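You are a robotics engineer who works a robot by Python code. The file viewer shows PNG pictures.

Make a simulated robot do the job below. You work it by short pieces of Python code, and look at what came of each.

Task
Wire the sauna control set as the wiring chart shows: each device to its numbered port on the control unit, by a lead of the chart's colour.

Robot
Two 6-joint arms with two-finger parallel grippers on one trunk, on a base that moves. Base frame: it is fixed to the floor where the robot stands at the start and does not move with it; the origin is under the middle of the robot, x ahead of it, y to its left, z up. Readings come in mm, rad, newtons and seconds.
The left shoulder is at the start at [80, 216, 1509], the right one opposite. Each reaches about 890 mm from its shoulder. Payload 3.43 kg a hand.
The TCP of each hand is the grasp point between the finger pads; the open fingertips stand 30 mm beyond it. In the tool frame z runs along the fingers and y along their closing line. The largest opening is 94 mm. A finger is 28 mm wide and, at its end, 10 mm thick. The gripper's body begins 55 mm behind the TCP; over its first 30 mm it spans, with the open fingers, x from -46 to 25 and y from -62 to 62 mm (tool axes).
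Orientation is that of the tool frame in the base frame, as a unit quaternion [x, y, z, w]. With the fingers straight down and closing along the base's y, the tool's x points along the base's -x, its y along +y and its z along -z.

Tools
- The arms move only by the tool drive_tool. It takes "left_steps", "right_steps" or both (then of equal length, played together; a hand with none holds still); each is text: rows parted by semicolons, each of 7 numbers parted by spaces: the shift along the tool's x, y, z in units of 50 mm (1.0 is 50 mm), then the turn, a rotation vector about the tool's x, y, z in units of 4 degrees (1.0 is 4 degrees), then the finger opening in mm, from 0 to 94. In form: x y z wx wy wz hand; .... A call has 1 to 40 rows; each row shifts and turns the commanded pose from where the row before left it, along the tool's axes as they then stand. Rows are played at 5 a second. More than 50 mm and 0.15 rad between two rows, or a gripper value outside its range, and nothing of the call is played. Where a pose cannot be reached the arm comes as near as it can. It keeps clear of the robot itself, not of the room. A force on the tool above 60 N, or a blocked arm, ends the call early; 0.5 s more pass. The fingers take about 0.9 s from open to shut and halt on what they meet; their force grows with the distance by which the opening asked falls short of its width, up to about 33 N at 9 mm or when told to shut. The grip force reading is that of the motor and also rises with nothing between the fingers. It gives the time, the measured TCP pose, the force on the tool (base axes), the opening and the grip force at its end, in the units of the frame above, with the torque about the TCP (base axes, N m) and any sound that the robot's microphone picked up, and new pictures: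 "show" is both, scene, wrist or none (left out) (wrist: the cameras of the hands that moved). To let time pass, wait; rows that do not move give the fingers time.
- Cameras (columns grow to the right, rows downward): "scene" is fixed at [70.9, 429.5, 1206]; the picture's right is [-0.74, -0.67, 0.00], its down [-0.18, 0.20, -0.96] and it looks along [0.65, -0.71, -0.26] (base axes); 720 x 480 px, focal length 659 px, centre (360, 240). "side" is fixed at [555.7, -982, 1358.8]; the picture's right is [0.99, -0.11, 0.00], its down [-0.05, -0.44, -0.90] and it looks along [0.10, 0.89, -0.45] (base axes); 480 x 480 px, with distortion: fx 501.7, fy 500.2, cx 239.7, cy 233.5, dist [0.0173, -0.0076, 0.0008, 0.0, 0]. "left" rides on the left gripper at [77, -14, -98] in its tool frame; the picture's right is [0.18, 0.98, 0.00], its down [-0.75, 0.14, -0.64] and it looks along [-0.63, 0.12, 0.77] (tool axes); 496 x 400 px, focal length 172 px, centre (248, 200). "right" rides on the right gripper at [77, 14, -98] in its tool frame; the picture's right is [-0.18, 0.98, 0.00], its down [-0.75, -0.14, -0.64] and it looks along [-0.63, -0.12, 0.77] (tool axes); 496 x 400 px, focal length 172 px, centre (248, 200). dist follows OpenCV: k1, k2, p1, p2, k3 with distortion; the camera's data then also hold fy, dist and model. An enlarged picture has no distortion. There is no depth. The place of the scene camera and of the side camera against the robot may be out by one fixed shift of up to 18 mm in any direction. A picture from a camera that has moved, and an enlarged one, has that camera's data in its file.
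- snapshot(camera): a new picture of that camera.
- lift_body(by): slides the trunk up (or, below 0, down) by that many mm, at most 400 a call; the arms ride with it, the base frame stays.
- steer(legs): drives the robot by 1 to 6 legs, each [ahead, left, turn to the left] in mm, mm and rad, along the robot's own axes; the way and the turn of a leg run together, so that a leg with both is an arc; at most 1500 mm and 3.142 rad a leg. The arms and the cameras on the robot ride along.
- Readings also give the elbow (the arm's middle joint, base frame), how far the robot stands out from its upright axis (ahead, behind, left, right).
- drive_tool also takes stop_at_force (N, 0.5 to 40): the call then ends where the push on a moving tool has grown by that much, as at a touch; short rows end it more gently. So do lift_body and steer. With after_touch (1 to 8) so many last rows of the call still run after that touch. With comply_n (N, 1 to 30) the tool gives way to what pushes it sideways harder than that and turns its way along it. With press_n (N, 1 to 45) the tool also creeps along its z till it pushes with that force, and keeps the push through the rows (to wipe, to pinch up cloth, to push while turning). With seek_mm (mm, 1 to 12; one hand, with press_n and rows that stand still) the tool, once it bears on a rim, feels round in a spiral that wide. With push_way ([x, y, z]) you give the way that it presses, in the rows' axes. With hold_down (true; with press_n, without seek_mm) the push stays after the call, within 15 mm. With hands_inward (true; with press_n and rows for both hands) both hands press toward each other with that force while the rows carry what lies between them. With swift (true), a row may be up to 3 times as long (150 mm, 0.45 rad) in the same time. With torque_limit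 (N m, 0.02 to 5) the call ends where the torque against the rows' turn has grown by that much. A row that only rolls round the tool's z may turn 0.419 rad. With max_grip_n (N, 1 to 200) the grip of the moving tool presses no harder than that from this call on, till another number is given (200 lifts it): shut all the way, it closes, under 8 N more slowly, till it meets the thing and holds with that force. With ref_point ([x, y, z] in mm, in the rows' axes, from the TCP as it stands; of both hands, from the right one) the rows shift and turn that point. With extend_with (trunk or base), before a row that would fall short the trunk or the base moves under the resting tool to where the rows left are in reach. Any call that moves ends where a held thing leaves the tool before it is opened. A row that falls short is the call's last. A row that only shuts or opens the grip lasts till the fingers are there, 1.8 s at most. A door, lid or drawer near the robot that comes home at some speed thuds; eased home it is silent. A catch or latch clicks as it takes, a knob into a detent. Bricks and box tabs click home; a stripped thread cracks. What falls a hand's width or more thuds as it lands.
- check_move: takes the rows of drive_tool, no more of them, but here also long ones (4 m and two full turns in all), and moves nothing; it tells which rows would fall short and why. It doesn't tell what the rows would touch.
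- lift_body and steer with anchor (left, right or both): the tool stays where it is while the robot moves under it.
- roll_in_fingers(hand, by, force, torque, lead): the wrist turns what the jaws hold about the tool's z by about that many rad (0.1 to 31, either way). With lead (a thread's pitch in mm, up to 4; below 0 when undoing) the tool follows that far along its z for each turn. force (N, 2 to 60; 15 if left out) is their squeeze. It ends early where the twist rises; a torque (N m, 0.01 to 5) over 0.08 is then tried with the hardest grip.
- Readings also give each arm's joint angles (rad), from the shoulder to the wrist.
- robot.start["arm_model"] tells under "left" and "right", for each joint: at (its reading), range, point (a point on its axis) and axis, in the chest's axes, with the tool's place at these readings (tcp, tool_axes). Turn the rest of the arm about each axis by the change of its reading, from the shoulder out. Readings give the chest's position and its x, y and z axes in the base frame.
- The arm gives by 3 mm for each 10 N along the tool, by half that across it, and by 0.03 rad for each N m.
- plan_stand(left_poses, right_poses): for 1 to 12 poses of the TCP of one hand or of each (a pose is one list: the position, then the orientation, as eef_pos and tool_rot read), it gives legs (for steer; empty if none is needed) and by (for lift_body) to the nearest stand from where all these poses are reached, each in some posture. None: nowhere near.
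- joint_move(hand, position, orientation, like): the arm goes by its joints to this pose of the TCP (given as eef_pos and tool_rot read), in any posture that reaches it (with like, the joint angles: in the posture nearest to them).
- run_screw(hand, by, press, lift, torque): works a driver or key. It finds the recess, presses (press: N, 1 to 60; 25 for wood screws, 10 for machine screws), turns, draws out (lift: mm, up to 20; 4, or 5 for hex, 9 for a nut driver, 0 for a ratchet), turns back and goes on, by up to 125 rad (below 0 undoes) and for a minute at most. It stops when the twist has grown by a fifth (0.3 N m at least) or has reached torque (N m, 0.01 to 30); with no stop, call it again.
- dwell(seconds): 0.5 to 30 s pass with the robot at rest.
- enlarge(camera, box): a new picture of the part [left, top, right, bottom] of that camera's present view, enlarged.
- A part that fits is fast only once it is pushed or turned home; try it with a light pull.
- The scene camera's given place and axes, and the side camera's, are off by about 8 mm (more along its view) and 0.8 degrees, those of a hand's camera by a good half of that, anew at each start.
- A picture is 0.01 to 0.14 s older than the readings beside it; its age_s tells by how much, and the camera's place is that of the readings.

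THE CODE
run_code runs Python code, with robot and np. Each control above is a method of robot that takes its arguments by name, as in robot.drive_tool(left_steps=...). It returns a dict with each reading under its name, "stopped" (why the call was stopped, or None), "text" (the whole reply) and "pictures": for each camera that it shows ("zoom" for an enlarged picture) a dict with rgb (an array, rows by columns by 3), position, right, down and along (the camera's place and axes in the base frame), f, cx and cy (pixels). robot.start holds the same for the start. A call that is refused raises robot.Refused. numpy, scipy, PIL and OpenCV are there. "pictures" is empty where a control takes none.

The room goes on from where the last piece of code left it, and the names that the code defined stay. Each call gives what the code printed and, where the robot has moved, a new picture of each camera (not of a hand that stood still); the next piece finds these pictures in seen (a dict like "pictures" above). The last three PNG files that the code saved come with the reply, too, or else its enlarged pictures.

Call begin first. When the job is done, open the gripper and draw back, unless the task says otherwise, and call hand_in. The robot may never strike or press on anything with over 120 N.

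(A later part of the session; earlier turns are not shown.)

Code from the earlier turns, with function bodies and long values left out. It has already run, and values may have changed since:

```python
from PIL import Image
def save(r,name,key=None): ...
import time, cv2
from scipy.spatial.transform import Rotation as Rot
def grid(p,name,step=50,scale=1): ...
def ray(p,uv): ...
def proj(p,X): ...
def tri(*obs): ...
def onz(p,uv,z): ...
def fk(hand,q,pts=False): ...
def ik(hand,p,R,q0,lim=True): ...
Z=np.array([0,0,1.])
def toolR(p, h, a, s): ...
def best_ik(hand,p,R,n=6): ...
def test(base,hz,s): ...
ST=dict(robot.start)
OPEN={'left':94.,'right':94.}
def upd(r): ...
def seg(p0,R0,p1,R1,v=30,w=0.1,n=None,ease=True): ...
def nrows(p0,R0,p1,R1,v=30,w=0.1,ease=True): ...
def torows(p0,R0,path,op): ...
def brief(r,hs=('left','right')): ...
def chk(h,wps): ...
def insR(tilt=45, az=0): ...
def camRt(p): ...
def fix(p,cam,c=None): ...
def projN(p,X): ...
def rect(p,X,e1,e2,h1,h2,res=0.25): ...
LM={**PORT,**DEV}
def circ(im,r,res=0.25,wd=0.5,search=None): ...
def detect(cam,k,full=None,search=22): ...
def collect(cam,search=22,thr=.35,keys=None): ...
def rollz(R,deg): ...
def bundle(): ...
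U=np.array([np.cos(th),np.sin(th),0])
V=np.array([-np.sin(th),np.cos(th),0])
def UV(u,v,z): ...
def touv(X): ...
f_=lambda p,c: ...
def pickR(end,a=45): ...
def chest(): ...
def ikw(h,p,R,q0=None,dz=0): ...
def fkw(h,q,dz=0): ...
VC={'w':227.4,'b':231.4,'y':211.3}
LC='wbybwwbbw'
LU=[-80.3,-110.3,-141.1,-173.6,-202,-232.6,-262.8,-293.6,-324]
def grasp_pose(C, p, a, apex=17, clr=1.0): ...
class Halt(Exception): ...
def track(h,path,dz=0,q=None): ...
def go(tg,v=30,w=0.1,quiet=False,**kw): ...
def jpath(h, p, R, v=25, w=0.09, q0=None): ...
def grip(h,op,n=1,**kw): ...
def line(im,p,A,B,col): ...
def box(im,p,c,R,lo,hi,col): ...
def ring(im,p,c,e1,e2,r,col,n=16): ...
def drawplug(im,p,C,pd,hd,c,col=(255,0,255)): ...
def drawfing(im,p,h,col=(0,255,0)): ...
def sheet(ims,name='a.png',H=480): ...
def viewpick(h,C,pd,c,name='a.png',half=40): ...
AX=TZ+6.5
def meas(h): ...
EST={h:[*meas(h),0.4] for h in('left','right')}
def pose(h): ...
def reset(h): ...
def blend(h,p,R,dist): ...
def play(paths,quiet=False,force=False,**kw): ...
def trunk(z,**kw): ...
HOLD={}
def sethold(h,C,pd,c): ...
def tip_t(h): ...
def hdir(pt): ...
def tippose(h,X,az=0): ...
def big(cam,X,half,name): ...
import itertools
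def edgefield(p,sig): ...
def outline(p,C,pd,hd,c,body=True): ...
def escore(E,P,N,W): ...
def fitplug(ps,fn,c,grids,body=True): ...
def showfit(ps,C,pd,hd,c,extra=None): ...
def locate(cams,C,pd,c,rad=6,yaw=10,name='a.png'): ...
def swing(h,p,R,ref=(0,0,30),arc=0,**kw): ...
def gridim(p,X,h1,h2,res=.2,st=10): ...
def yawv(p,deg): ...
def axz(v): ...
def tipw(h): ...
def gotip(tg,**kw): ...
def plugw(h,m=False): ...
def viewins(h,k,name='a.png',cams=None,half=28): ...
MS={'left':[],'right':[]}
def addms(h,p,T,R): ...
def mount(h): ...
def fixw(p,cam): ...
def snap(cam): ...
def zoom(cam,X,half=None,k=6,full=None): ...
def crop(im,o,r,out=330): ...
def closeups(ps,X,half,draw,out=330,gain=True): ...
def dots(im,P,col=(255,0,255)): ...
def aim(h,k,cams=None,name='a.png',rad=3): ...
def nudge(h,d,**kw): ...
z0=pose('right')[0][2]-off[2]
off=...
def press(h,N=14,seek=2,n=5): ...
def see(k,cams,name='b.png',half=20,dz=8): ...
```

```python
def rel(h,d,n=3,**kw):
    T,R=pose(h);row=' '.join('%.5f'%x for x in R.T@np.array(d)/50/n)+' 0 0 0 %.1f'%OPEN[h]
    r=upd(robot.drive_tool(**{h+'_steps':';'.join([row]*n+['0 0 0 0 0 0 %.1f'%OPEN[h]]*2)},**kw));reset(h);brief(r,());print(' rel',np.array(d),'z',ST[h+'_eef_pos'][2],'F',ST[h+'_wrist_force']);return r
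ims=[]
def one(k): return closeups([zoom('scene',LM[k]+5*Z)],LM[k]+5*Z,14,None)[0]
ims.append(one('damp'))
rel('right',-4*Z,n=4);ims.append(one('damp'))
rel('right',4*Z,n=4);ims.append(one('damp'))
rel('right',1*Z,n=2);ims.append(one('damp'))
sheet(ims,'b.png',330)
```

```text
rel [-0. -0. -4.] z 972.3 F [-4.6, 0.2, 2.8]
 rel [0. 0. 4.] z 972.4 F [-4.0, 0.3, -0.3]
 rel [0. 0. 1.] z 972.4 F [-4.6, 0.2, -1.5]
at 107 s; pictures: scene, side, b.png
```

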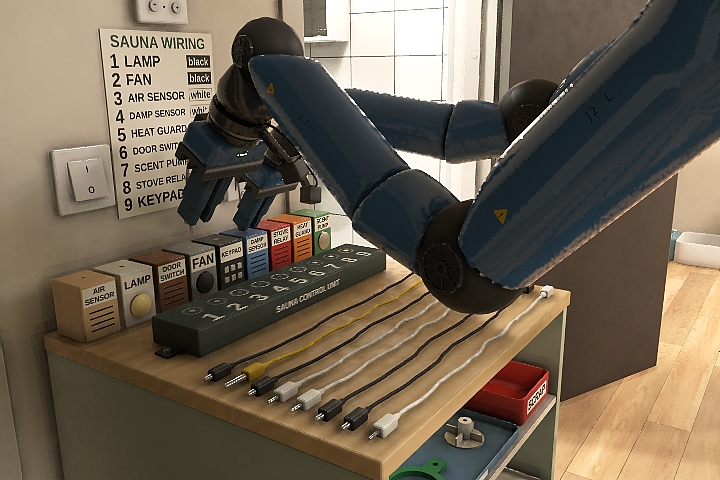

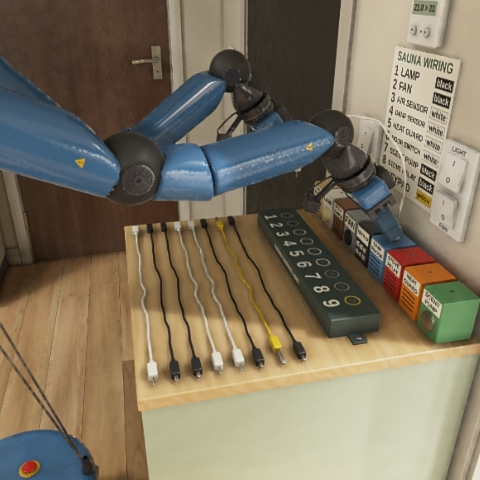

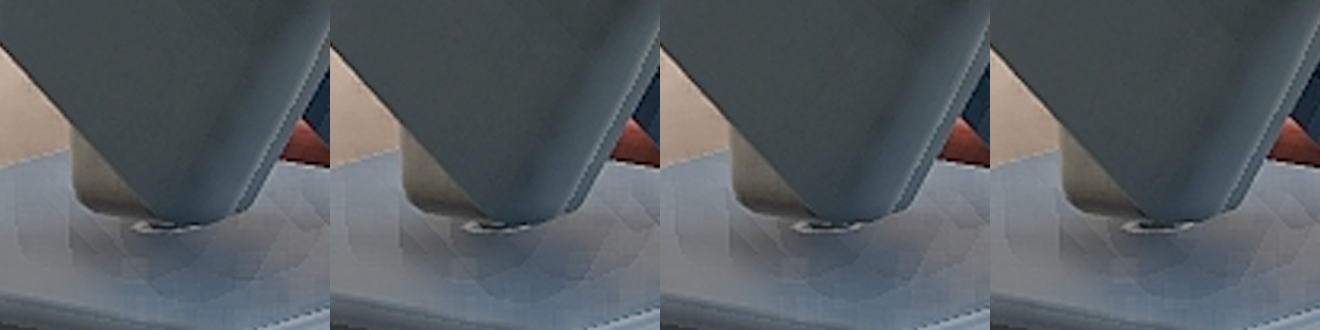

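```python
ims=[one('damp')]
T,R=pose('right')
r=upd(robot.drive_tool(right_steps=';'.join(['0 0 0 0 0 0 0']*10),press_n=15,push_way=(R.T@-Z).round(4).tolist()));reset('right');print(r['text'].split('\n')[-3:]);brief(r,('right',));ims.append(one('damp'))
for i in range(6):
    F=ST['right_wrist_force'][2]
    if F<-2.5: break
    rel('right',Z*min(6,max(1.5,(F+3)*.8)),n=3)
ims.append(one('damp'))
sheet(ims,'b.png',330)
```

```text
['stands out: [854.0, 362.0, 348.0, 376.0]', 'chest position: [56.9, -250.4, 1302.0]', 'chest axes: [[0.9908, 0.1352, 0.0029], [-0.1352, 0.9908, -0.0001], [-0.0029, -0.0003, 1.0]]']
right [888.9, -219.1, 970.6] F [-7.2, -1.5, 14.4] w 11.7 g 33.2 q [-0.213, 0.962, 0.0, 0.744, -0.148, -1.079, 0.244]
 rel [0. 0. 6.] z 970.8 F [-4.3, -1.5, 7.3]
 rel [0. 0. 6.] z 971.6 F [-3.0, -0.5, 0.6]
 rel [0.   0.   2.88] z 970.7 F [-4.4, -1.2, -4.7]
at 113 s; pictures: scene, side, b.png
```

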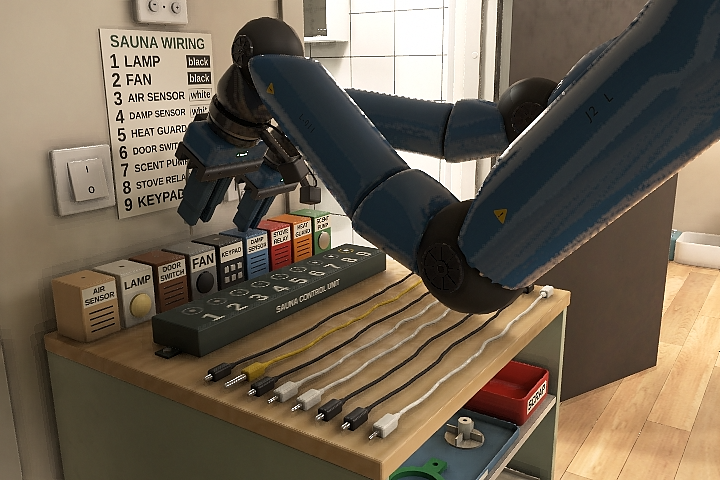

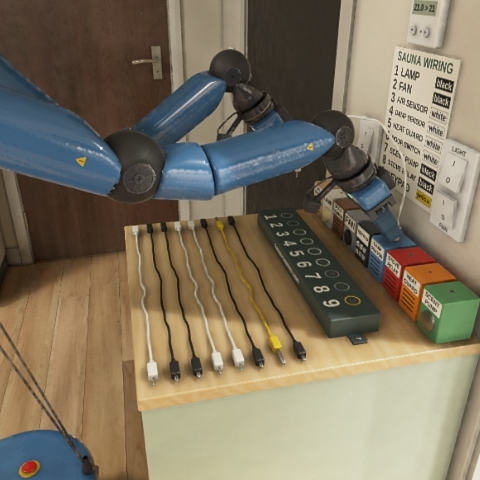

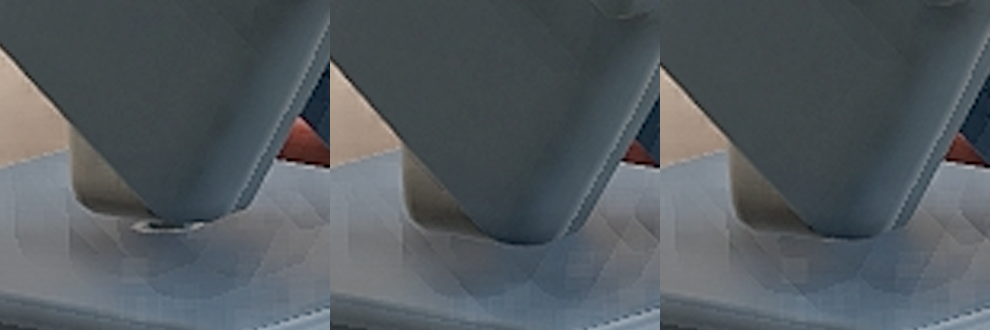

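```python
def relax(h,Fz=1.0):
    for i in range(5):
        F=np.array(ST[h+'_wrist_force'])-[0,0,Fz]
        if np.abs(F).max()<2: break
        rel(h,np.clip(F*[.35,.35,.75],-8,8),n=3)
def release(h,back=70,op=21):
    relax(h);grip(h,op);reset(h);T,R=pose(h)
    go({h:(T-R[:,2]*back,R)},v=10)
release('right')
sheet(closeups([zoom(c,LM['damp']+15*Z,half=40) for c in('right','scene','side')],LM['damp']+15*Z,28,None),'b.png',330)
```

```text
rel [-1.54  -0.42  -4.275] z 970.2 F [-1.1, -0.3, 1.6]
right [888.4, -218.0, 968.8] F [0.5, -0.4, -0.3] w 20.9 g 0.0 q [-0.213, 0.958, 0.0, 0.761, -0.147, -1.1, 0.241]
right [848.7, -224.0, 1024.9] F [1.0, -0.1, -0.1] w 20.9 g 0.1 q [-0.229, 0.84, 0.0, 1.175, -0.141, -1.393, 0.211]
  at [  64.1  -56.6 1025. ] err [ 0.8 -0.4 -0.1] [0. 0. 0.]
at 118 s; pictures: scene, right, side, b.png
```

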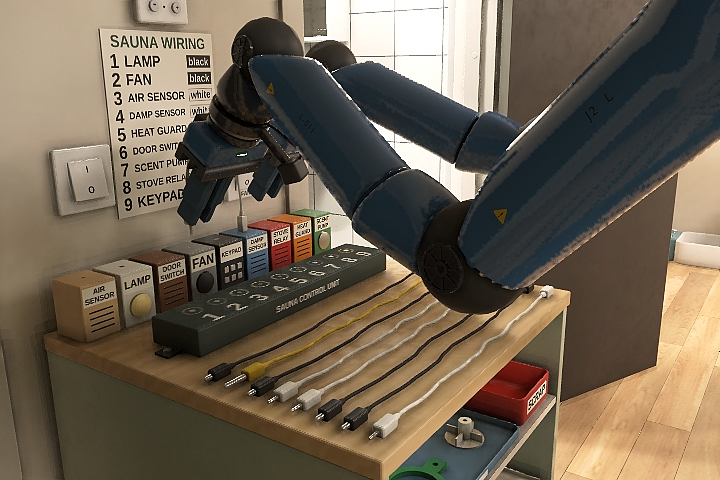

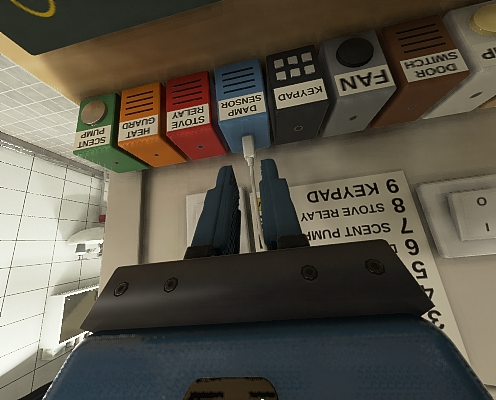

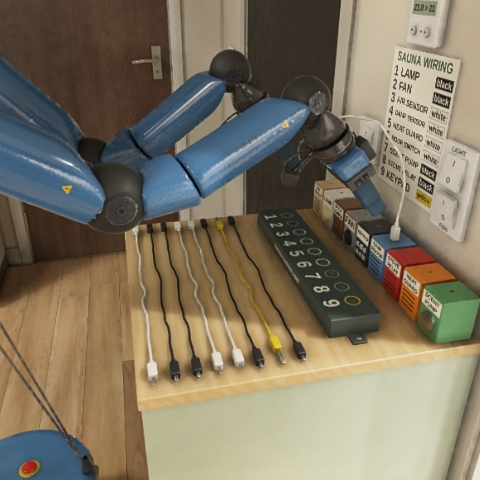

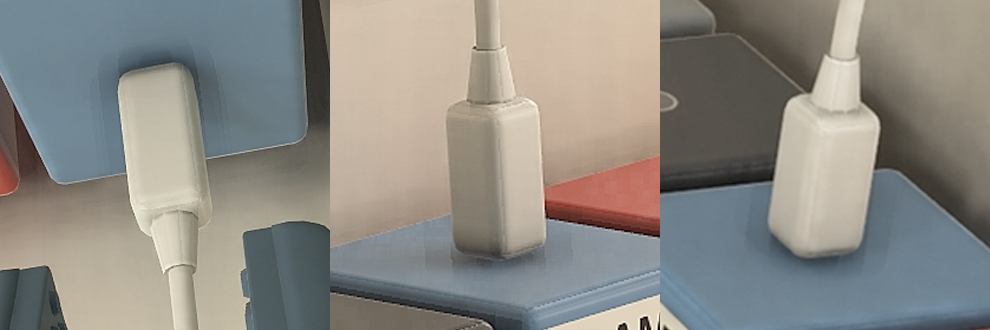

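```python
PARK={'left':(UV(-170,215,990),insR(50)),'right':(UV(-170,-215,990),insR(50))}
def park(h,**kw): return play({h:swing(h,*PARK[h])},**kw)
T,R=pose('right');go({'right':(T-60*U+20*Z-30*V,R)},quiet=True)
park('right')
gotip({'left':(LM[4]+50*Z,0)},quiet=True)
gotip({'left':(LM[4]+7*Z,0)},v=10)
off=aim('left',4)
```

```text
right [638.2, -412.7, 992.0] F [0.2, 0.5, 0.1] w 20.9 g 0.1 q [0.073, 0.037, 0.0, 2.253, 0.056, -1.419, -0.052]
  at [-169.4 -215.6  991.5] err [ 0.7 -0.5  1.5] [ 0.08 -0.03 -0.04]
left [749.6, -137.8, 949.4] F [-0.3, -1.3, -0.5] w 12.0 g 33.4 q [-0.379, 0.592, 0.0, 1.4, -0.216, -1.419, 0.346]
  at [-22.2  41.9 949.8] err [ 0.2 -0.1 -0.3] [ 0.09  0.07 -0.02]
wrist socket off [-0.2  0.7  0. ] s 0.85
tip-socket [ 0.2  -0.99  5.56] vs model [ 0.1 -1.  -1.1] tilt -1.7 score 27
at 127 s; pictures: scene, right, left, side, a.png
```

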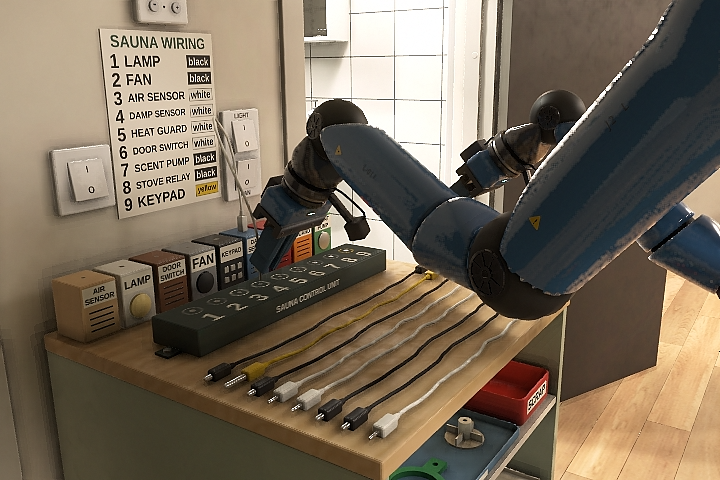

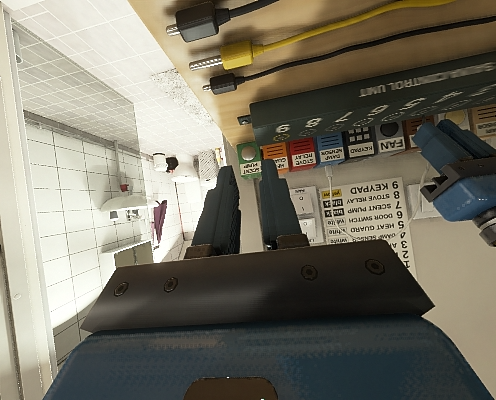

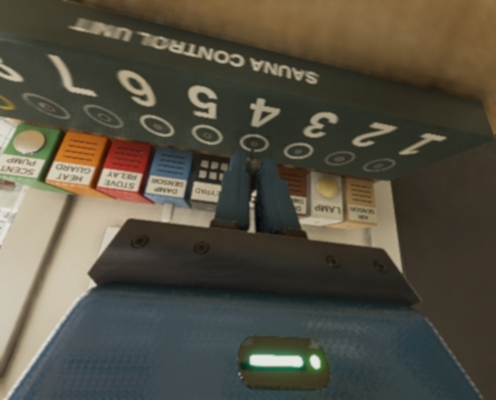

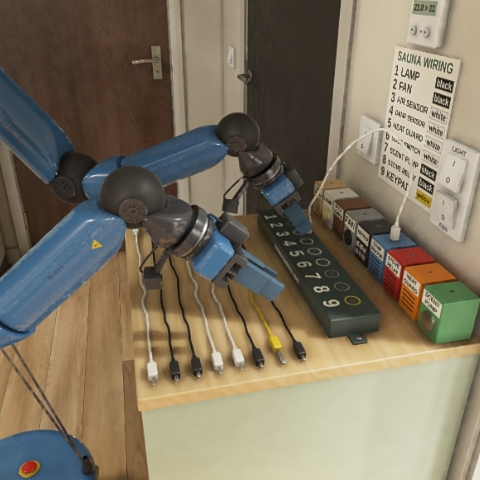

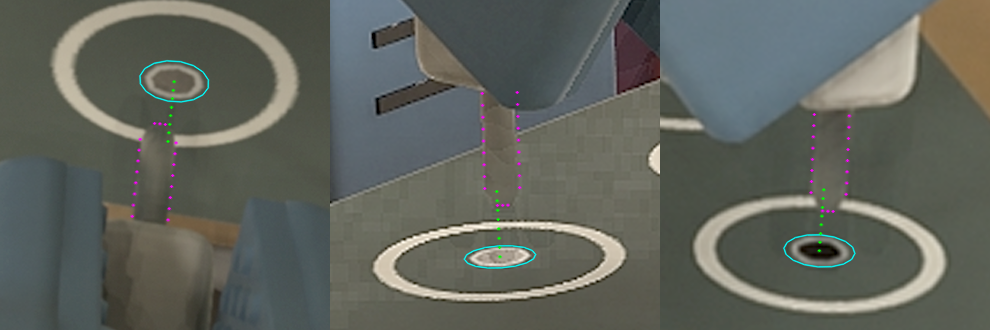

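```python
def seat(h,N=15,n=9):
    T,R=pose(h)
    r=upd(robot.drive_tool(**{h+'_steps':';'.join(['0 0 0 0 0 0 0']*n)},press_n=N,push_way=(R.T@-Z).round(4).tolist()));reset(h);brief(r,());print(' seat',(pose(h)[0]-T).round(1),ST[h+'_wrist_force'])
def pulltest(h):
    for i in range(7):
        F=np.array(ST[h+'_wrist_force'])
        if F[2]<-2: break
        rel(h,np.r_[np.clip(F[:2]*.25,-2,2),min(8,max(1.2,(F[2]+2.5)*.6))],n=3)
def gap(h,k):
    C,pd,hd=plugw(h);return (C+13*pd-LM[k])[2]
nudge('left',-off+4*Z,quiet=True);off=aim('left',4)
r=press('left');ims=[one(4)]
seat('left');ims.append(one(4));print(gap('left',4))
pulltest('left');ims.append(one(4));print(gap('left',4))
sheet(ims,'b.png',330)
```

```text
wrist socket off [0.2 0.3 0.4] s 0.81
tip-socket [-0.52  0.32  5.33] vs model [-0.3 -0.5  0.2] tilt 3.2 score 22
['clock: 132.6', 'the left tool went since the first touch: [-1.7, -0.8, -6.9]', 'heard: snap', 'stopped in row 5 (left hand): it sank and bears again, or is held from two sides; the commanded pose is now the measured one']
STOPPED: stopped in row 5 (left hand): it sank and bears again, or is held from two sides; the commanded pose is now the measured one
  ! heard: snap
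left [746.8, -138.6, 930.0] F [-1.9, 1.1, 1.6] w 12.0 g 32.6 q [-0.389, 0.546, 0.0, 1.393, -0.253, -1.328, 0.377]
 moved [ -2.4  -1.4 -18.3] rot [ 0.7 -2.6  0.5]
 seat [-0.5 -0.1 -0.5] [-4.5, 2.7, 14.0]
1.7697733615869993
 rel [-1.125  0.675  8.   ] z 929.8 F [2.6, -1.2, 3.4]
 rel [ 0.65 -0.3   3.54] z 930.1 F [-2.9, -1.2, -3.5]
1.9152699801413746
at 137 s; pictures: scene, left, side, a.png, b.png
```

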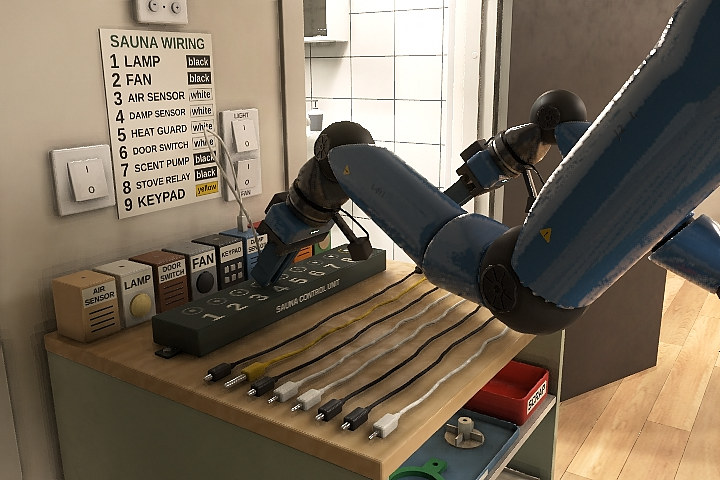

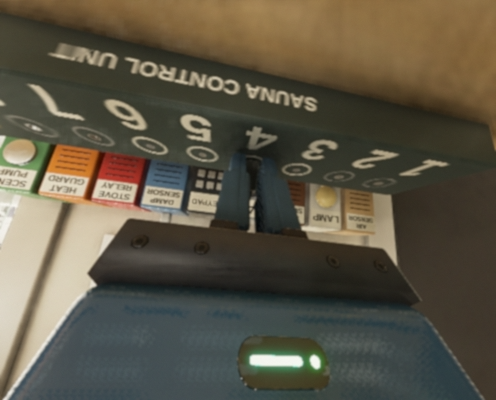

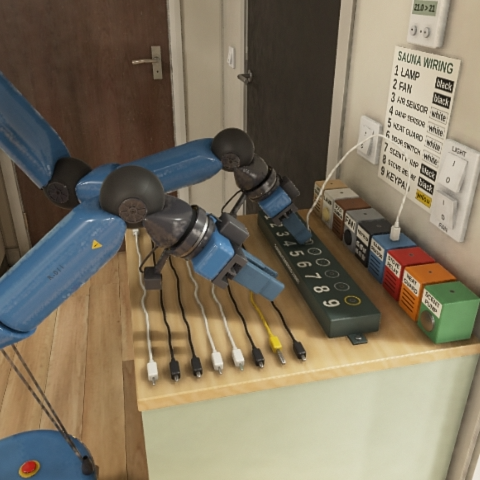

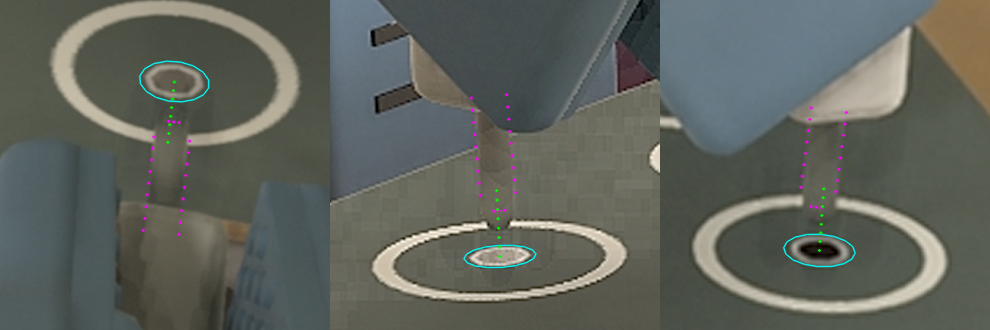

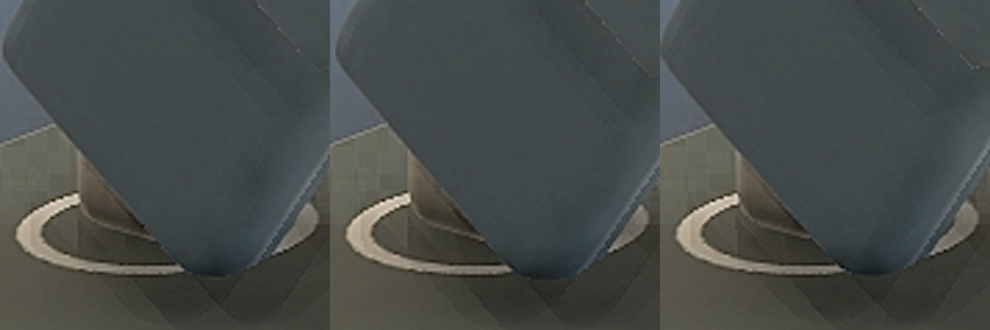

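```python
release('left')
def flush(k,c,cams,name='b.png',az=0):
    hd=-yawv(U,az);C=LM[k]+13*Z
    def dr(im,q): P,N,W=outline(q,C,-Z,hd,c);dots(im,P[W>0][::1])
    sheet(closeups([zoom(cm,C,half=36) for cm in cams],C,26,dr),name,330)
flush(4,'w',('left','scene','side'));flush('damp','w',('left','scene','side'),'c.png')
```

```text
rel [-1.015 -0.42  -3.375] z 929.9 F [-2.1, -1.4, 2.0]
 rel [-0.735 -0.49   0.75 ] z 929.9 F [-0.1, -0.4, 2.5]
left [746.9, -138.0, 928.8] F [0.3, 0.8, 0.0] w 20.9 g 0.0 q [-0.389, 0.541, 0.0, 1.396, -0.255, -1.323, 0.379]
left [702.3, -147.2, 985.2] F [-0.9, 0.2, -0.3] w 20.9 g 0.1 q [-0.428, 0.492, 0.0, 1.667, -0.269, -1.545, 0.353]
  at [-70.1  38.7 985.2] err [-2.  -2.6  1.2] [ 0.02 -0.22 -0.01]
at 142 s; pictures: scene, left, side, b.png, c.png
```

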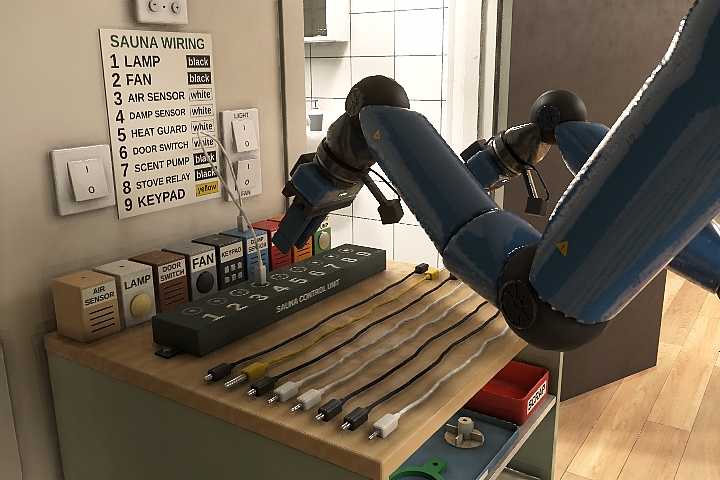

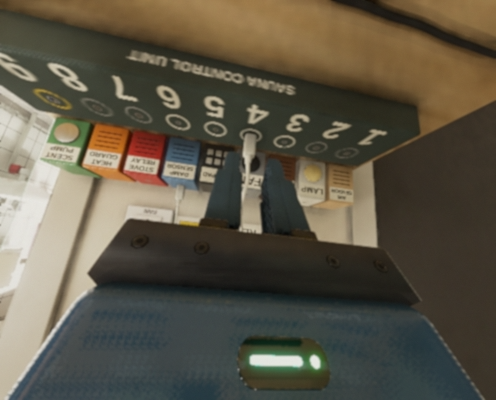

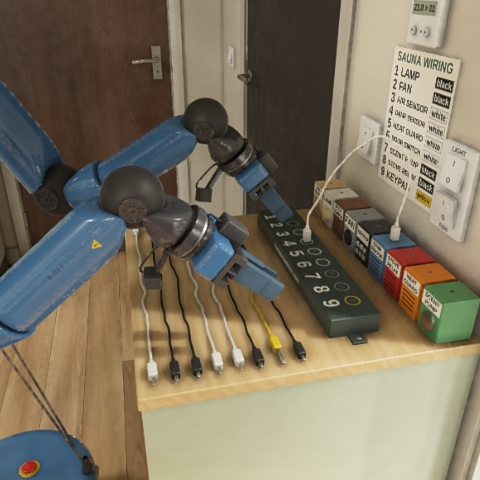

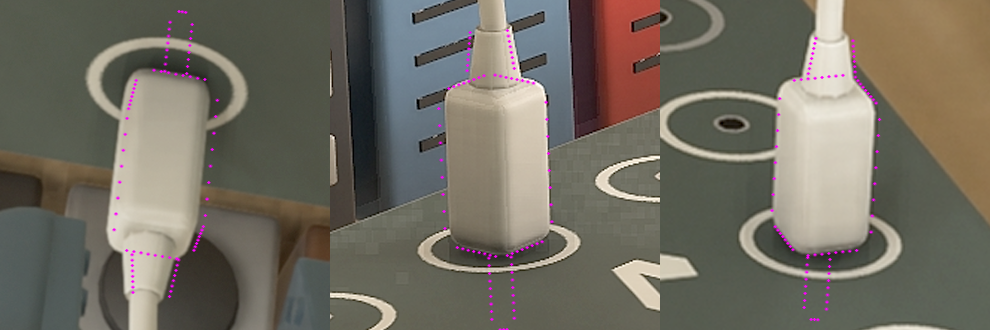

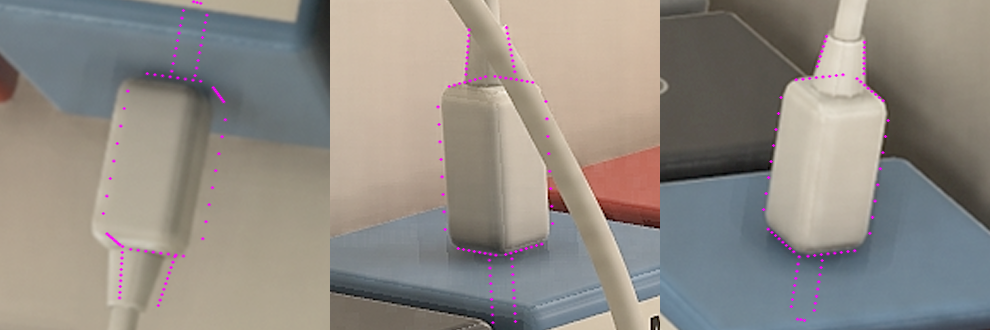

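```python
QP=[-.35,.6,0,1.0,-.9,-1.8,-1.4]
def best_trunk(reqs):
    # reqs: (hand,T,R,q0)
    cz=ST['chest position'][2];best=None
    for z in range(1270,1509,10):
        m=9
        for h,T,R,q0 in reqs:
            q,e,mm=ikw(h,T,R,q0,z-cz);m=min(m,mm-e/20,(q[3]-.35)*.5)
        if best is None or m>best[0]: best=(m,z)
    return best
def pickreqs(i):
    out=[]
    for h,e in(('left',1),('right',-1)):
        T,R=grasp_pose(UV(LU[i],e*(VC[LC[i]]-(10 if e<0 else 0)),AX),e*V,55)
        out+=[(h,T,R,QP),(h,T+50*Z-12*e*V,R,QP)]
    return out
TR={i:best_trunk(pickreqs(i)) for i in range(1,9)};print(TR)
def hover(h,C,pd,arc=15):
    T,R=grasp_pose(C,pd,55,apex=19.3,clr=.8);OPEN[h]=20
    play({h:swing(h,T+42*Z-12*pd,R,arc=arc,q0=QP)},quiet=True)
def pick(h,C,pd,c,rad=4,yaw=5,tol=4):
    C=C.copy();C[2]=axz(touv(C)[1])
    C1,p1=locate([h],C,pd,c,rad=rad,yaw=yaw,name='a.png');im1=np.array(Image.open('a.png'))
    T,R=grasp_pose(C1,p1,55,apex=19.3,clr=.8)
    go({h:(T+17*Z,R)},v=12,quiet=True)
    C2,p2=locate([h],C1,p1,c,rad=2,yaw=0,name='a.png');im2=np.array(Image.open('a.png'))
    sheet([im1,im2],'a.png',300)
    if np.linalg.norm(C2-C1)>2.5 or np.linalg.norm(p2-p1)>.06: raise Halt('fits disagree')
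    C2=(C1+2*C2)/3;p2=p1+p2;p2/=np.linalg.norm(p2)
    T,R=grasp_pose(C2,p2,55,apex=19.3,clr=.8)
    r=go({h:(T,R)},v=4,stop_at_force=4,quiet=True)
    print('down',(pose(h)[0]-T).round(1),ST[h+'_wrist_force'])
    if r['stopped'] and (pose(h)[0]-T)[2]>1.5: raise Halt('early touch')
    grip(h,0);sethold(h,C2,p2,c)
    if not 10.5<ST[h+'_width']<13.5: raise Halt('bad grip')
    p=zoom(h,C2,half=32);sheet([im1,im2]+showfit([p],*plugw(h),c),'a.png',300)
def upright(h,X,az=0):
    T,R=pose(h);pd=R@HOLD[h]['p']
    go({h:(T+48*Z-12*pd+3*U,R)},v=12,quiet=True)
    play({h:swing(h,*tippose(h,X,az),ref=tip_t(h),arc=12,q0=[0,.4,0,1.8,0,-1.6,0])})
T,R=pose('left');go({'left':(T-60*U+10*Z+40*V,R)},quiet=True);park('left',quiet=True)
trunk(TR[1][1])
C=UV(LU[1],VC['b'],AX);hover('left',C,V);pick('left',C,V,'b')
```

```text
{1: (np.float64(0.13752292962311588), 1360), 2: (np.float64(0.12973406753983208), 1400), 3: (np.float64(0.16412980778681513), 1440), 4: (np.float64(0.16876168958418622), 1460), 5: (np.float64(0.18348591019244004), 1490), 6: (np.float64(0.16434394447832007), 1500), 7: (np.float64(0.11610679909593), 1500), 8: (np.float64(0.06627070790999266), 1500)}
trunk 1360.5 [-169.  215. 1045.] [-169. -215. 1048.]
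plug [-111.9  233.1  866.3] yaw 5.0 score 27
plug [-109.8  233.1  866.3] yaw 0.2 score 43
Traceback (most recent call last):
  File "code46", line 44, in <module>
    C=UV(LU[1],VC['b'],AX);hover('left',C,V);pick('left',C,V,'b')
                                             ~~~~^^^^^^^^^^^^^^^^
  File "code46", line 29, in pick
    if np.linalg.norm(C2-C1)>2.5 or np.linalg.norm(p2-p1)>.06: raise Halt('fits disagree')
                                                               ^^^^^^^^^^^^^^^^^^^^^^^^^^^
Halt: fits disagree
at 155 s; pictures: scene, right, left, side, a.png
```

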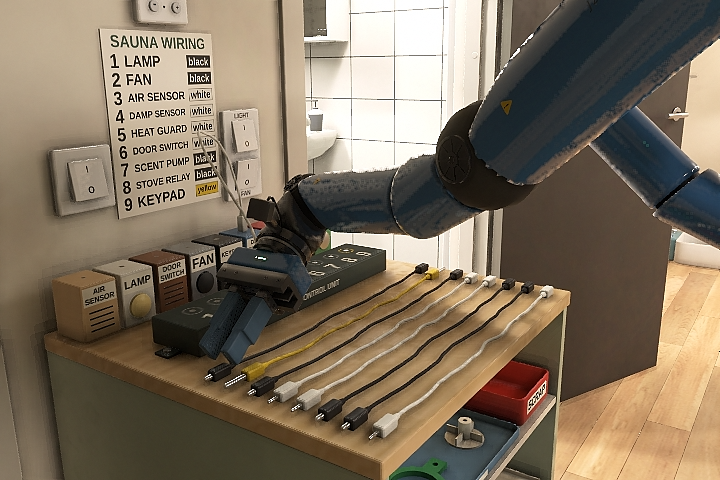

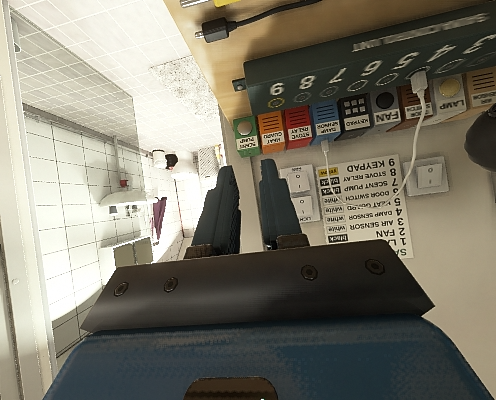

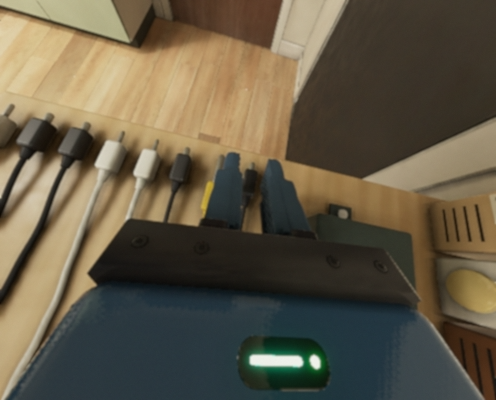

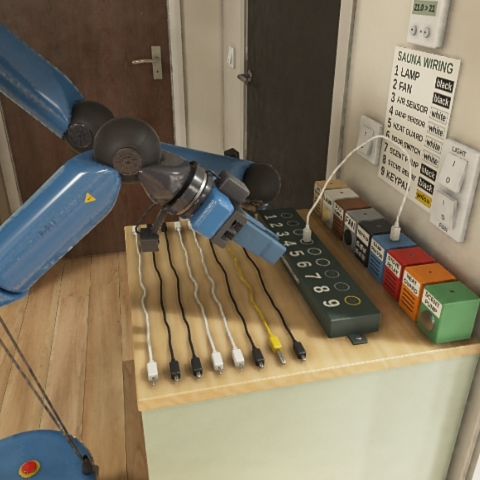

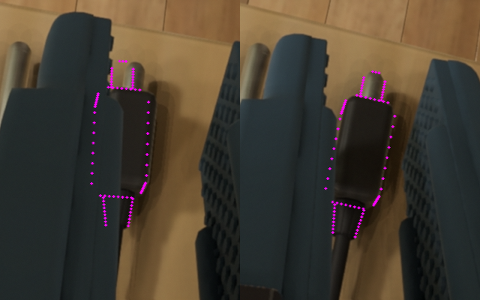

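```python
C=UV(-110,232,axz(232));T,R=grasp_pose(C,V,55,apex=19.3,clr=.8);OPEN['left']=26
go({'left':(T+20*Z-2*R[:,1],R)},quiet=True)
p=zoom('left',C,half=30);ps=zoom('scene',C)
def dr(im,q): P,N,W=outline(q,C,V,Z,'b');dots(im,P[W>0])
sheet(closeups([p,ps],C,26,dr,out=520)+[rect(p,C,U,-V,12,26,res=.1)],'a.png',520);print(touv(p['position']))
```

```text
[-130.424  172.29  1020.36 ]
at 156 s; pictures: scene, left, side, a.png
```

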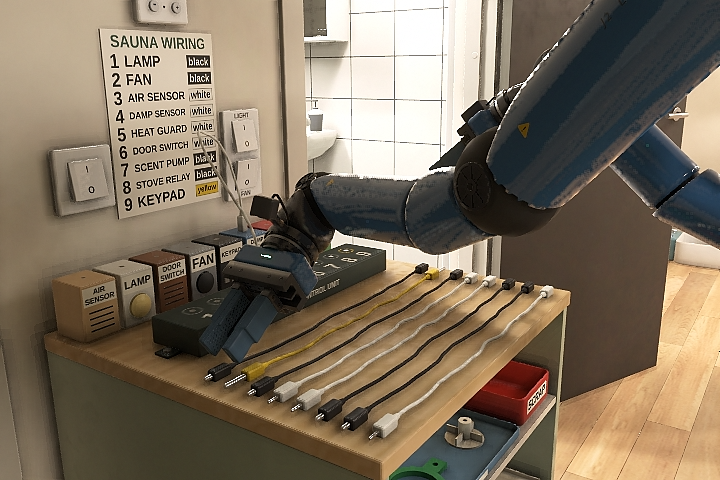

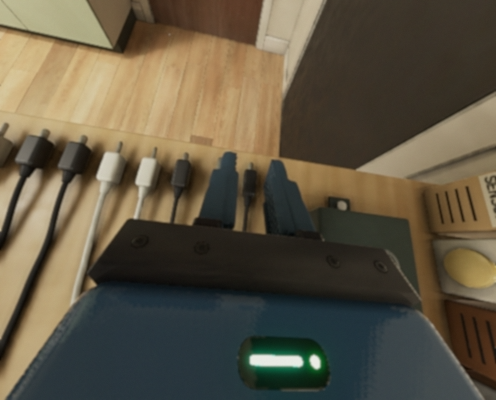

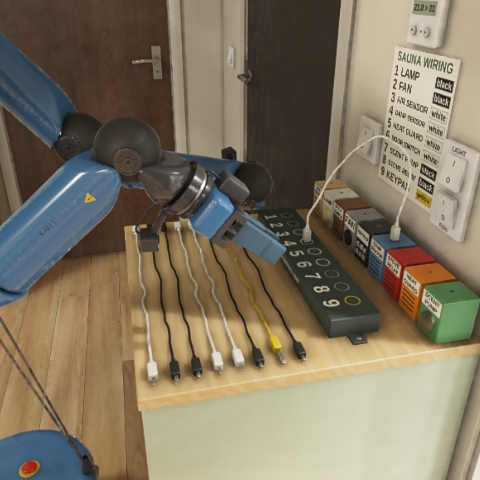

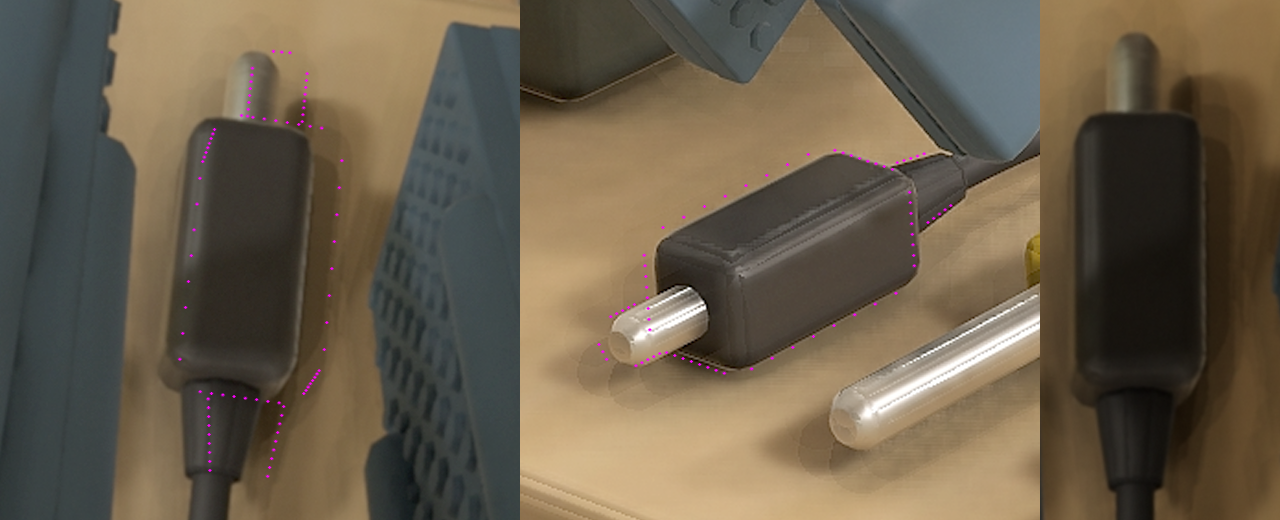

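```python
CORN=np.array(list(itertools.product([-11,11],[-4,4],[-4,4])))
for h in MS: m=np.array(MS[h]);print(h,len(m),m[:,:3].mean(0),m[:,:3].std(0),np.degrees(m[:,3:].std(0)),mount(h)[0])
T,R=pose('left');Tm,Rm=meas('left');print(touv(T),touv(Tm),np.degrees(Rot.from_matrix(R@Rm.T).as_rotvec()))
pr=robot.snapshot(camera='left')['pictures']['left'];print('cam reading',touv(pr['position']),'mine',touv(T+R@mount('left')[0]))
def dr(im,q): drawfing(im,q,'left')
X=T+R@[0,0,20]
sheet(closeups([zoom('left',X,half=40),zoom('scene',X)],X,30,dr,out=520),'a.png',520)
```

```text
left 7 [ 76.429 -14.795 -97.501] [0.746 1.14  0.771] [0.143 0.087 0.075] [ 76.733 -14.371 -97.767]
right 8 [ 77.948  15.29  -97.681] [0.575 0.789 1.128] [0.123 0.087 0.046] [ 77.474  14.645 -97.841]
[-114.811  208.045  908.3  ] [-114.811  208.045  908.3  ] [ 0. -0.  0.]
cam reading [-127.507  173.838 1027.6  ] mine [-128.909  172.451 1027.411]
at 156 s; pictures: a.png
```

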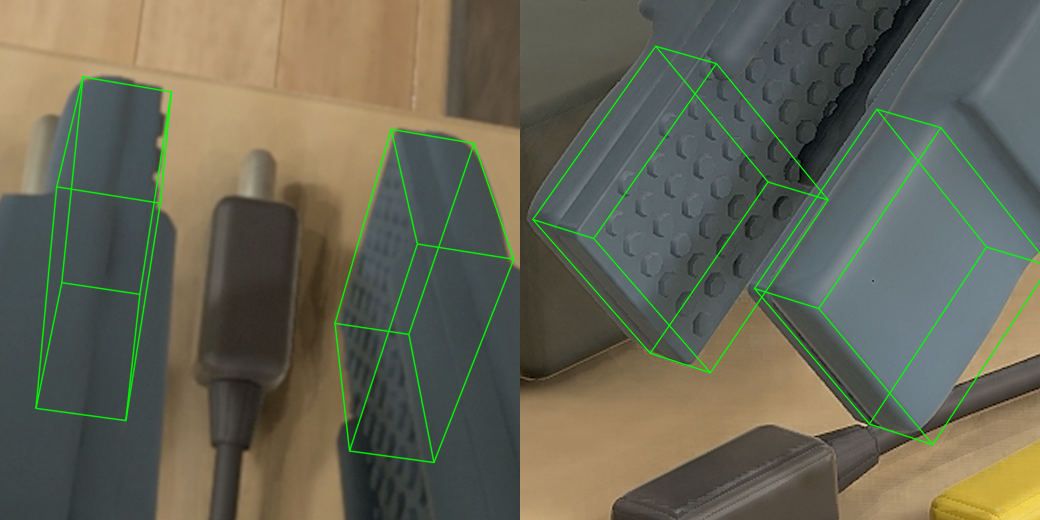

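```python
def blend(h,p,R,dist):
    var=EST[h][2]+(0.004*dist)**2+0.2;k=var/(var+0.9);pm,Rm=meas(h)
    if np.linalg.norm(pm-p)>5: k=1;var=1e9
    EST[h]=[p+k*(pm-p),Rot.from_rotvec(max(k,.4)*Rot.from_matrix(Rm@R.T).as_rotvec()).as_matrix()@R,1/(1/var+1/0.9)]
def reset(h): EST[h]=[*meas(h),0.9]
_edge=edgefield
def edgefield(p,sig):
    a,b=_edge(p,sig);h=p['cam']
    if h in MS:
        T,R=pose(h);w=ST[h+'_width']/2;m=np.zeros(a.shape,np.uint8)
        for sg in(1,-1):
            for xs,ys,zs in(((-14,14),(w,w+11),(0,30)),((-15,15),(w-1.5,w+16),(-50,6))):
                P=np.array(list(itertools.product(xs,[sg*y for y in ys],zs)));cv2.fillConvexPoly(m,cv2.convexHull(projN(p,T+P@R.T).astype(np.int32)),1)
        m=cv2.dilate(m,np.ones((7,7),np.uint8))>0;a[m]=0;b[m]=0
    return a,b
def camside(h): return -1 if h=='left' else 1
def hover(h,C,pd,arc=15):
    T,R=grasp_pose(C,pd,55,apex=19.3,clr=.8);OPEN[h]=28
    play({h:swing(h,T+38*Z-10*pd+3*camside(h)*R[:,1],R,arc=arc,q0=QP)},quiet=True)
def inhand(h):
    c=HOLD[h]['c'];C,pd,hd=plugw(h);p=zoom(h,C+8*pd,half=32);sd=np.cross(pd,hd)
    fn=lambda x:(C+x[0]*pd+x[1]*sd,pd,hd)
    x,S=fitplug([p],fn,c,[np.arange(-4,4.1,1),[-1,0,1]]);HOLD[h]['C']=HOLD[h]['C']+x[0]*HOLD[h]['p']
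    H=HOLD[h];clear=(H['C']+13*H['p']-np.array([14,0,30]))@H['p'];print('in hand: shift',x.round(1),'score %.0f'%S,'finger clearance %.1f'%clear)
    return showfit([p],*fn(x),c)
def pick(h,C,pd,c,rad=4,yaw=5,op=20):
    C=C.copy();C[2]=axz(touv(C)[1])
    C1,p1=locate([h],C,pd,c,rad=rad,yaw=yaw,name='a.png');im1=np.array(Image.open('a.png'))
    T,R=grasp_pose(C1,p1,55,apex=19.3,clr=.8);OPEN[h]=op
    go({h:(T+16*Z,R)},v=12,quiet=True)
    C2,p2=locate([h],C1,p1,c,rad=3,yaw=0,name='a.png');im2=np.array(Image.open('a.png'))
    sheet([im1,im2],'a.png',300)
    if np.linalg.norm(C2-C1)>3.5 or np.linalg.norm(p2-p1)>.06: raise Halt('fits disagree')
    p2=p1+p2;p2/=np.linalg.norm(p2)
    T,R=grasp_pose(C2,p2,55,apex=19.5,clr=0.5)
    r=go({h:(T-0.7*Z,R)},v=4,stop_at_force=3,quiet=True)
    print('down',(pose(h)[0]-T).round(1),ST[h+'_wrist_force'])
    if r['stopped'] and (pose(h)[0]-T)[2]>3: raise Halt('early touch')
    grip(h,0)
    HOLD[h]=dict(C=R.T@(C2-T),p=R.T@p2,c=c)
    if not 10.5<ST[h+'_width']<13.5: raise Halt('bad grip')
    sheet([im1,im2]+inhand(h),'a.png',300)
pick('left',C,V,'b')
```

```text
plug [-112.6  231.7  866.3] yaw 0.2 score 52
plug [-112.1  232.   866.3] yaw 0.2 score 33
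down [ 0.4 -0.  -0.4] [0.3, -0.3, 0.2]
left [639.9, 15.5, 889.1] F [0.2, 0.5, -0.3] w 11.6 g 33.4 q [-0.361, 0.703, 0.0, 0.66, -0.892, -1.74, -1.185]
in hand: shift [ 0.5 -0.3] score 23 finger clearance 3.9
at 160 s; pictures: scene, left, side, a.png
```

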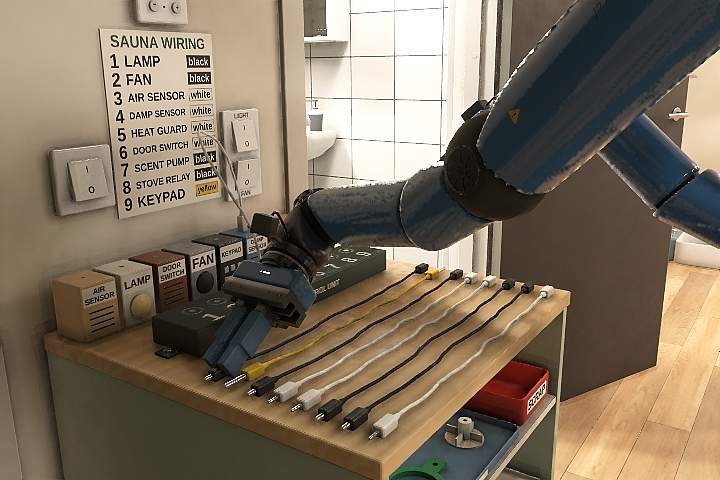

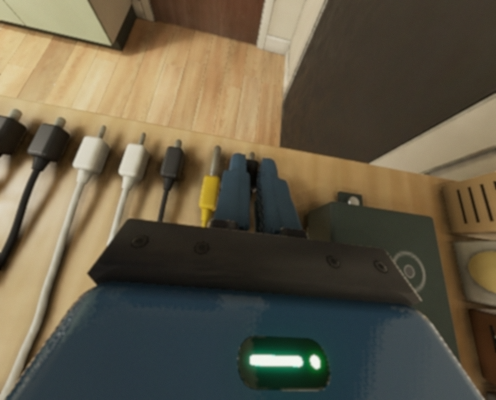

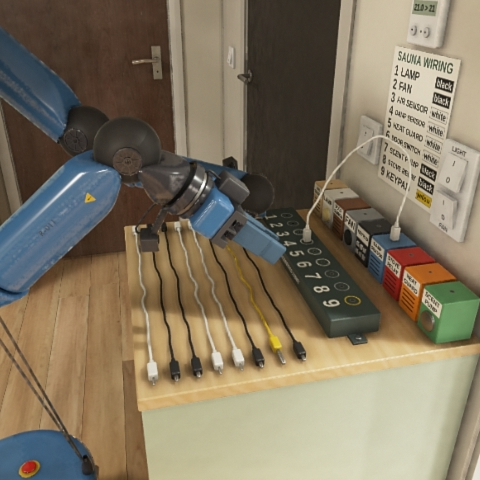

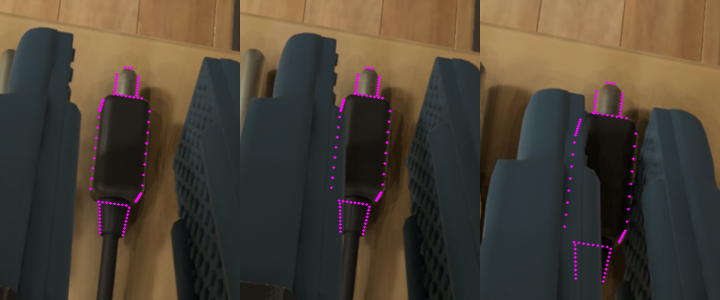

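```python
upright('left',UV(LU[1],160,925))
CR=UV(LU[1],-VC['b']+12,AX);hover('right',CR,-V)
CR[2]=axz(-220);CR,pR=locate(['right'],CR,-V,'b',rad=12,yaw=10,name='a.png')
```

```text
left [623.8, -36.0, 971.7] F [-0.6, -0.1, 0.0] w 11.6 g 33.2 q [-0.201, 0.194, 0.0, 1.911, -0.108, -1.506, 0.169]
  at [-133.   159.5  971.6] err [ 0.1 -0.5  0.6] [-0.13  0.21 -0.34]
plug [-106.7 -231.5  865.5] yaw -3.1 score 49
at 175 s; pictures: scene, right, left, side, a.png
```

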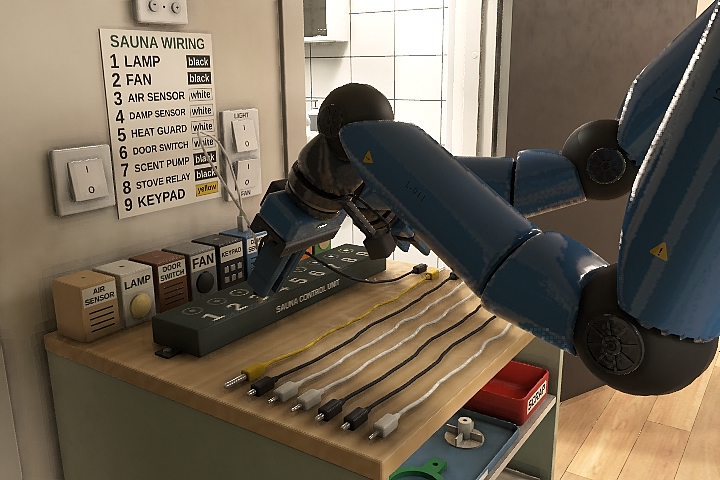

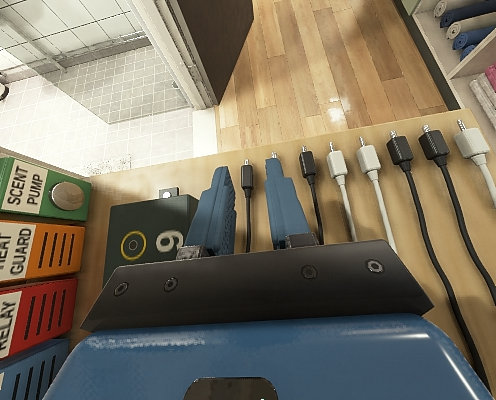

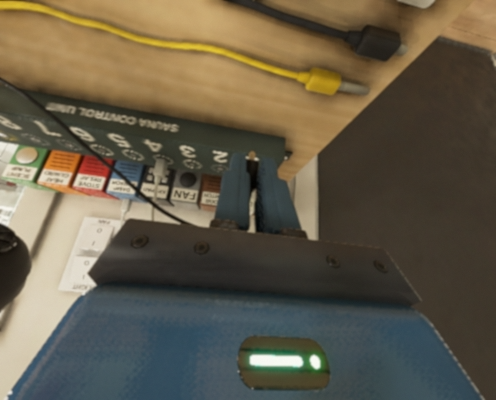

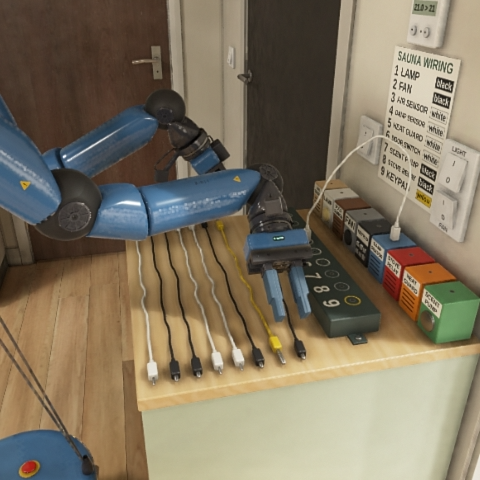

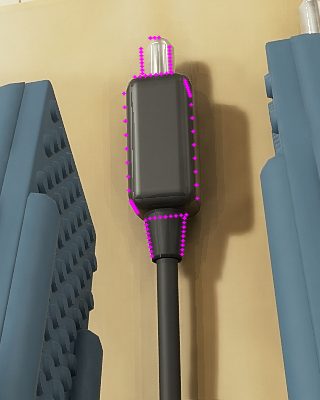

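```python
pick('right',CR,pR,'b',rad=2,yaw=0)
upright('right',UV(-100,-130,945))
```

```text
plug [-106.7 -231.5  865.5] yaw -3.2 score 49
plug [-106.8 -230.3  865.5] yaw -2.6 score 46
STOPPED: stopped in row 6 (right hand): the force on the tool changed by as much as was asked; the commanded pose now lies on the row's line, as far along as the tool got
right [700.5, -395.1, 888.5] F [0.1, 0.0, 1.5] w 19.9 g 0.0 q [-0.272, 0.696, 0.0, 0.675, -0.901, -1.719, -1.215]
  at [-105.1 -206.7  888.5] err [0.5 0.7 1. ] [-0.01 -0.   -0.38]
down [0.5 0.7 0.3] [0.1, 0.0, 1.5]
right [699.7, -396.1, 889.4] F [0.1, 0.4, 2.7] w 11.7 g 32.9 q [-0.272, 0.684, 0.0, 0.698, -0.904, -1.719, -1.227]
in hand: shift [-0.1 -0.1] score 20 finger clearance 3.3
right [671.9, -323.2, 990.8] F [-0.4, 0.1, -0.4] w 11.7 g 33.4 q [-0.152, 0.225, 0.0, 1.927, -0.091, -1.545, 0.129]
  at [-123.6 -131.4  990.7] err [-0.7 -1.5  0.3] [-0.1  -0.11 -0.03]
at 187 s; pictures: scene, right, side, a.png
```

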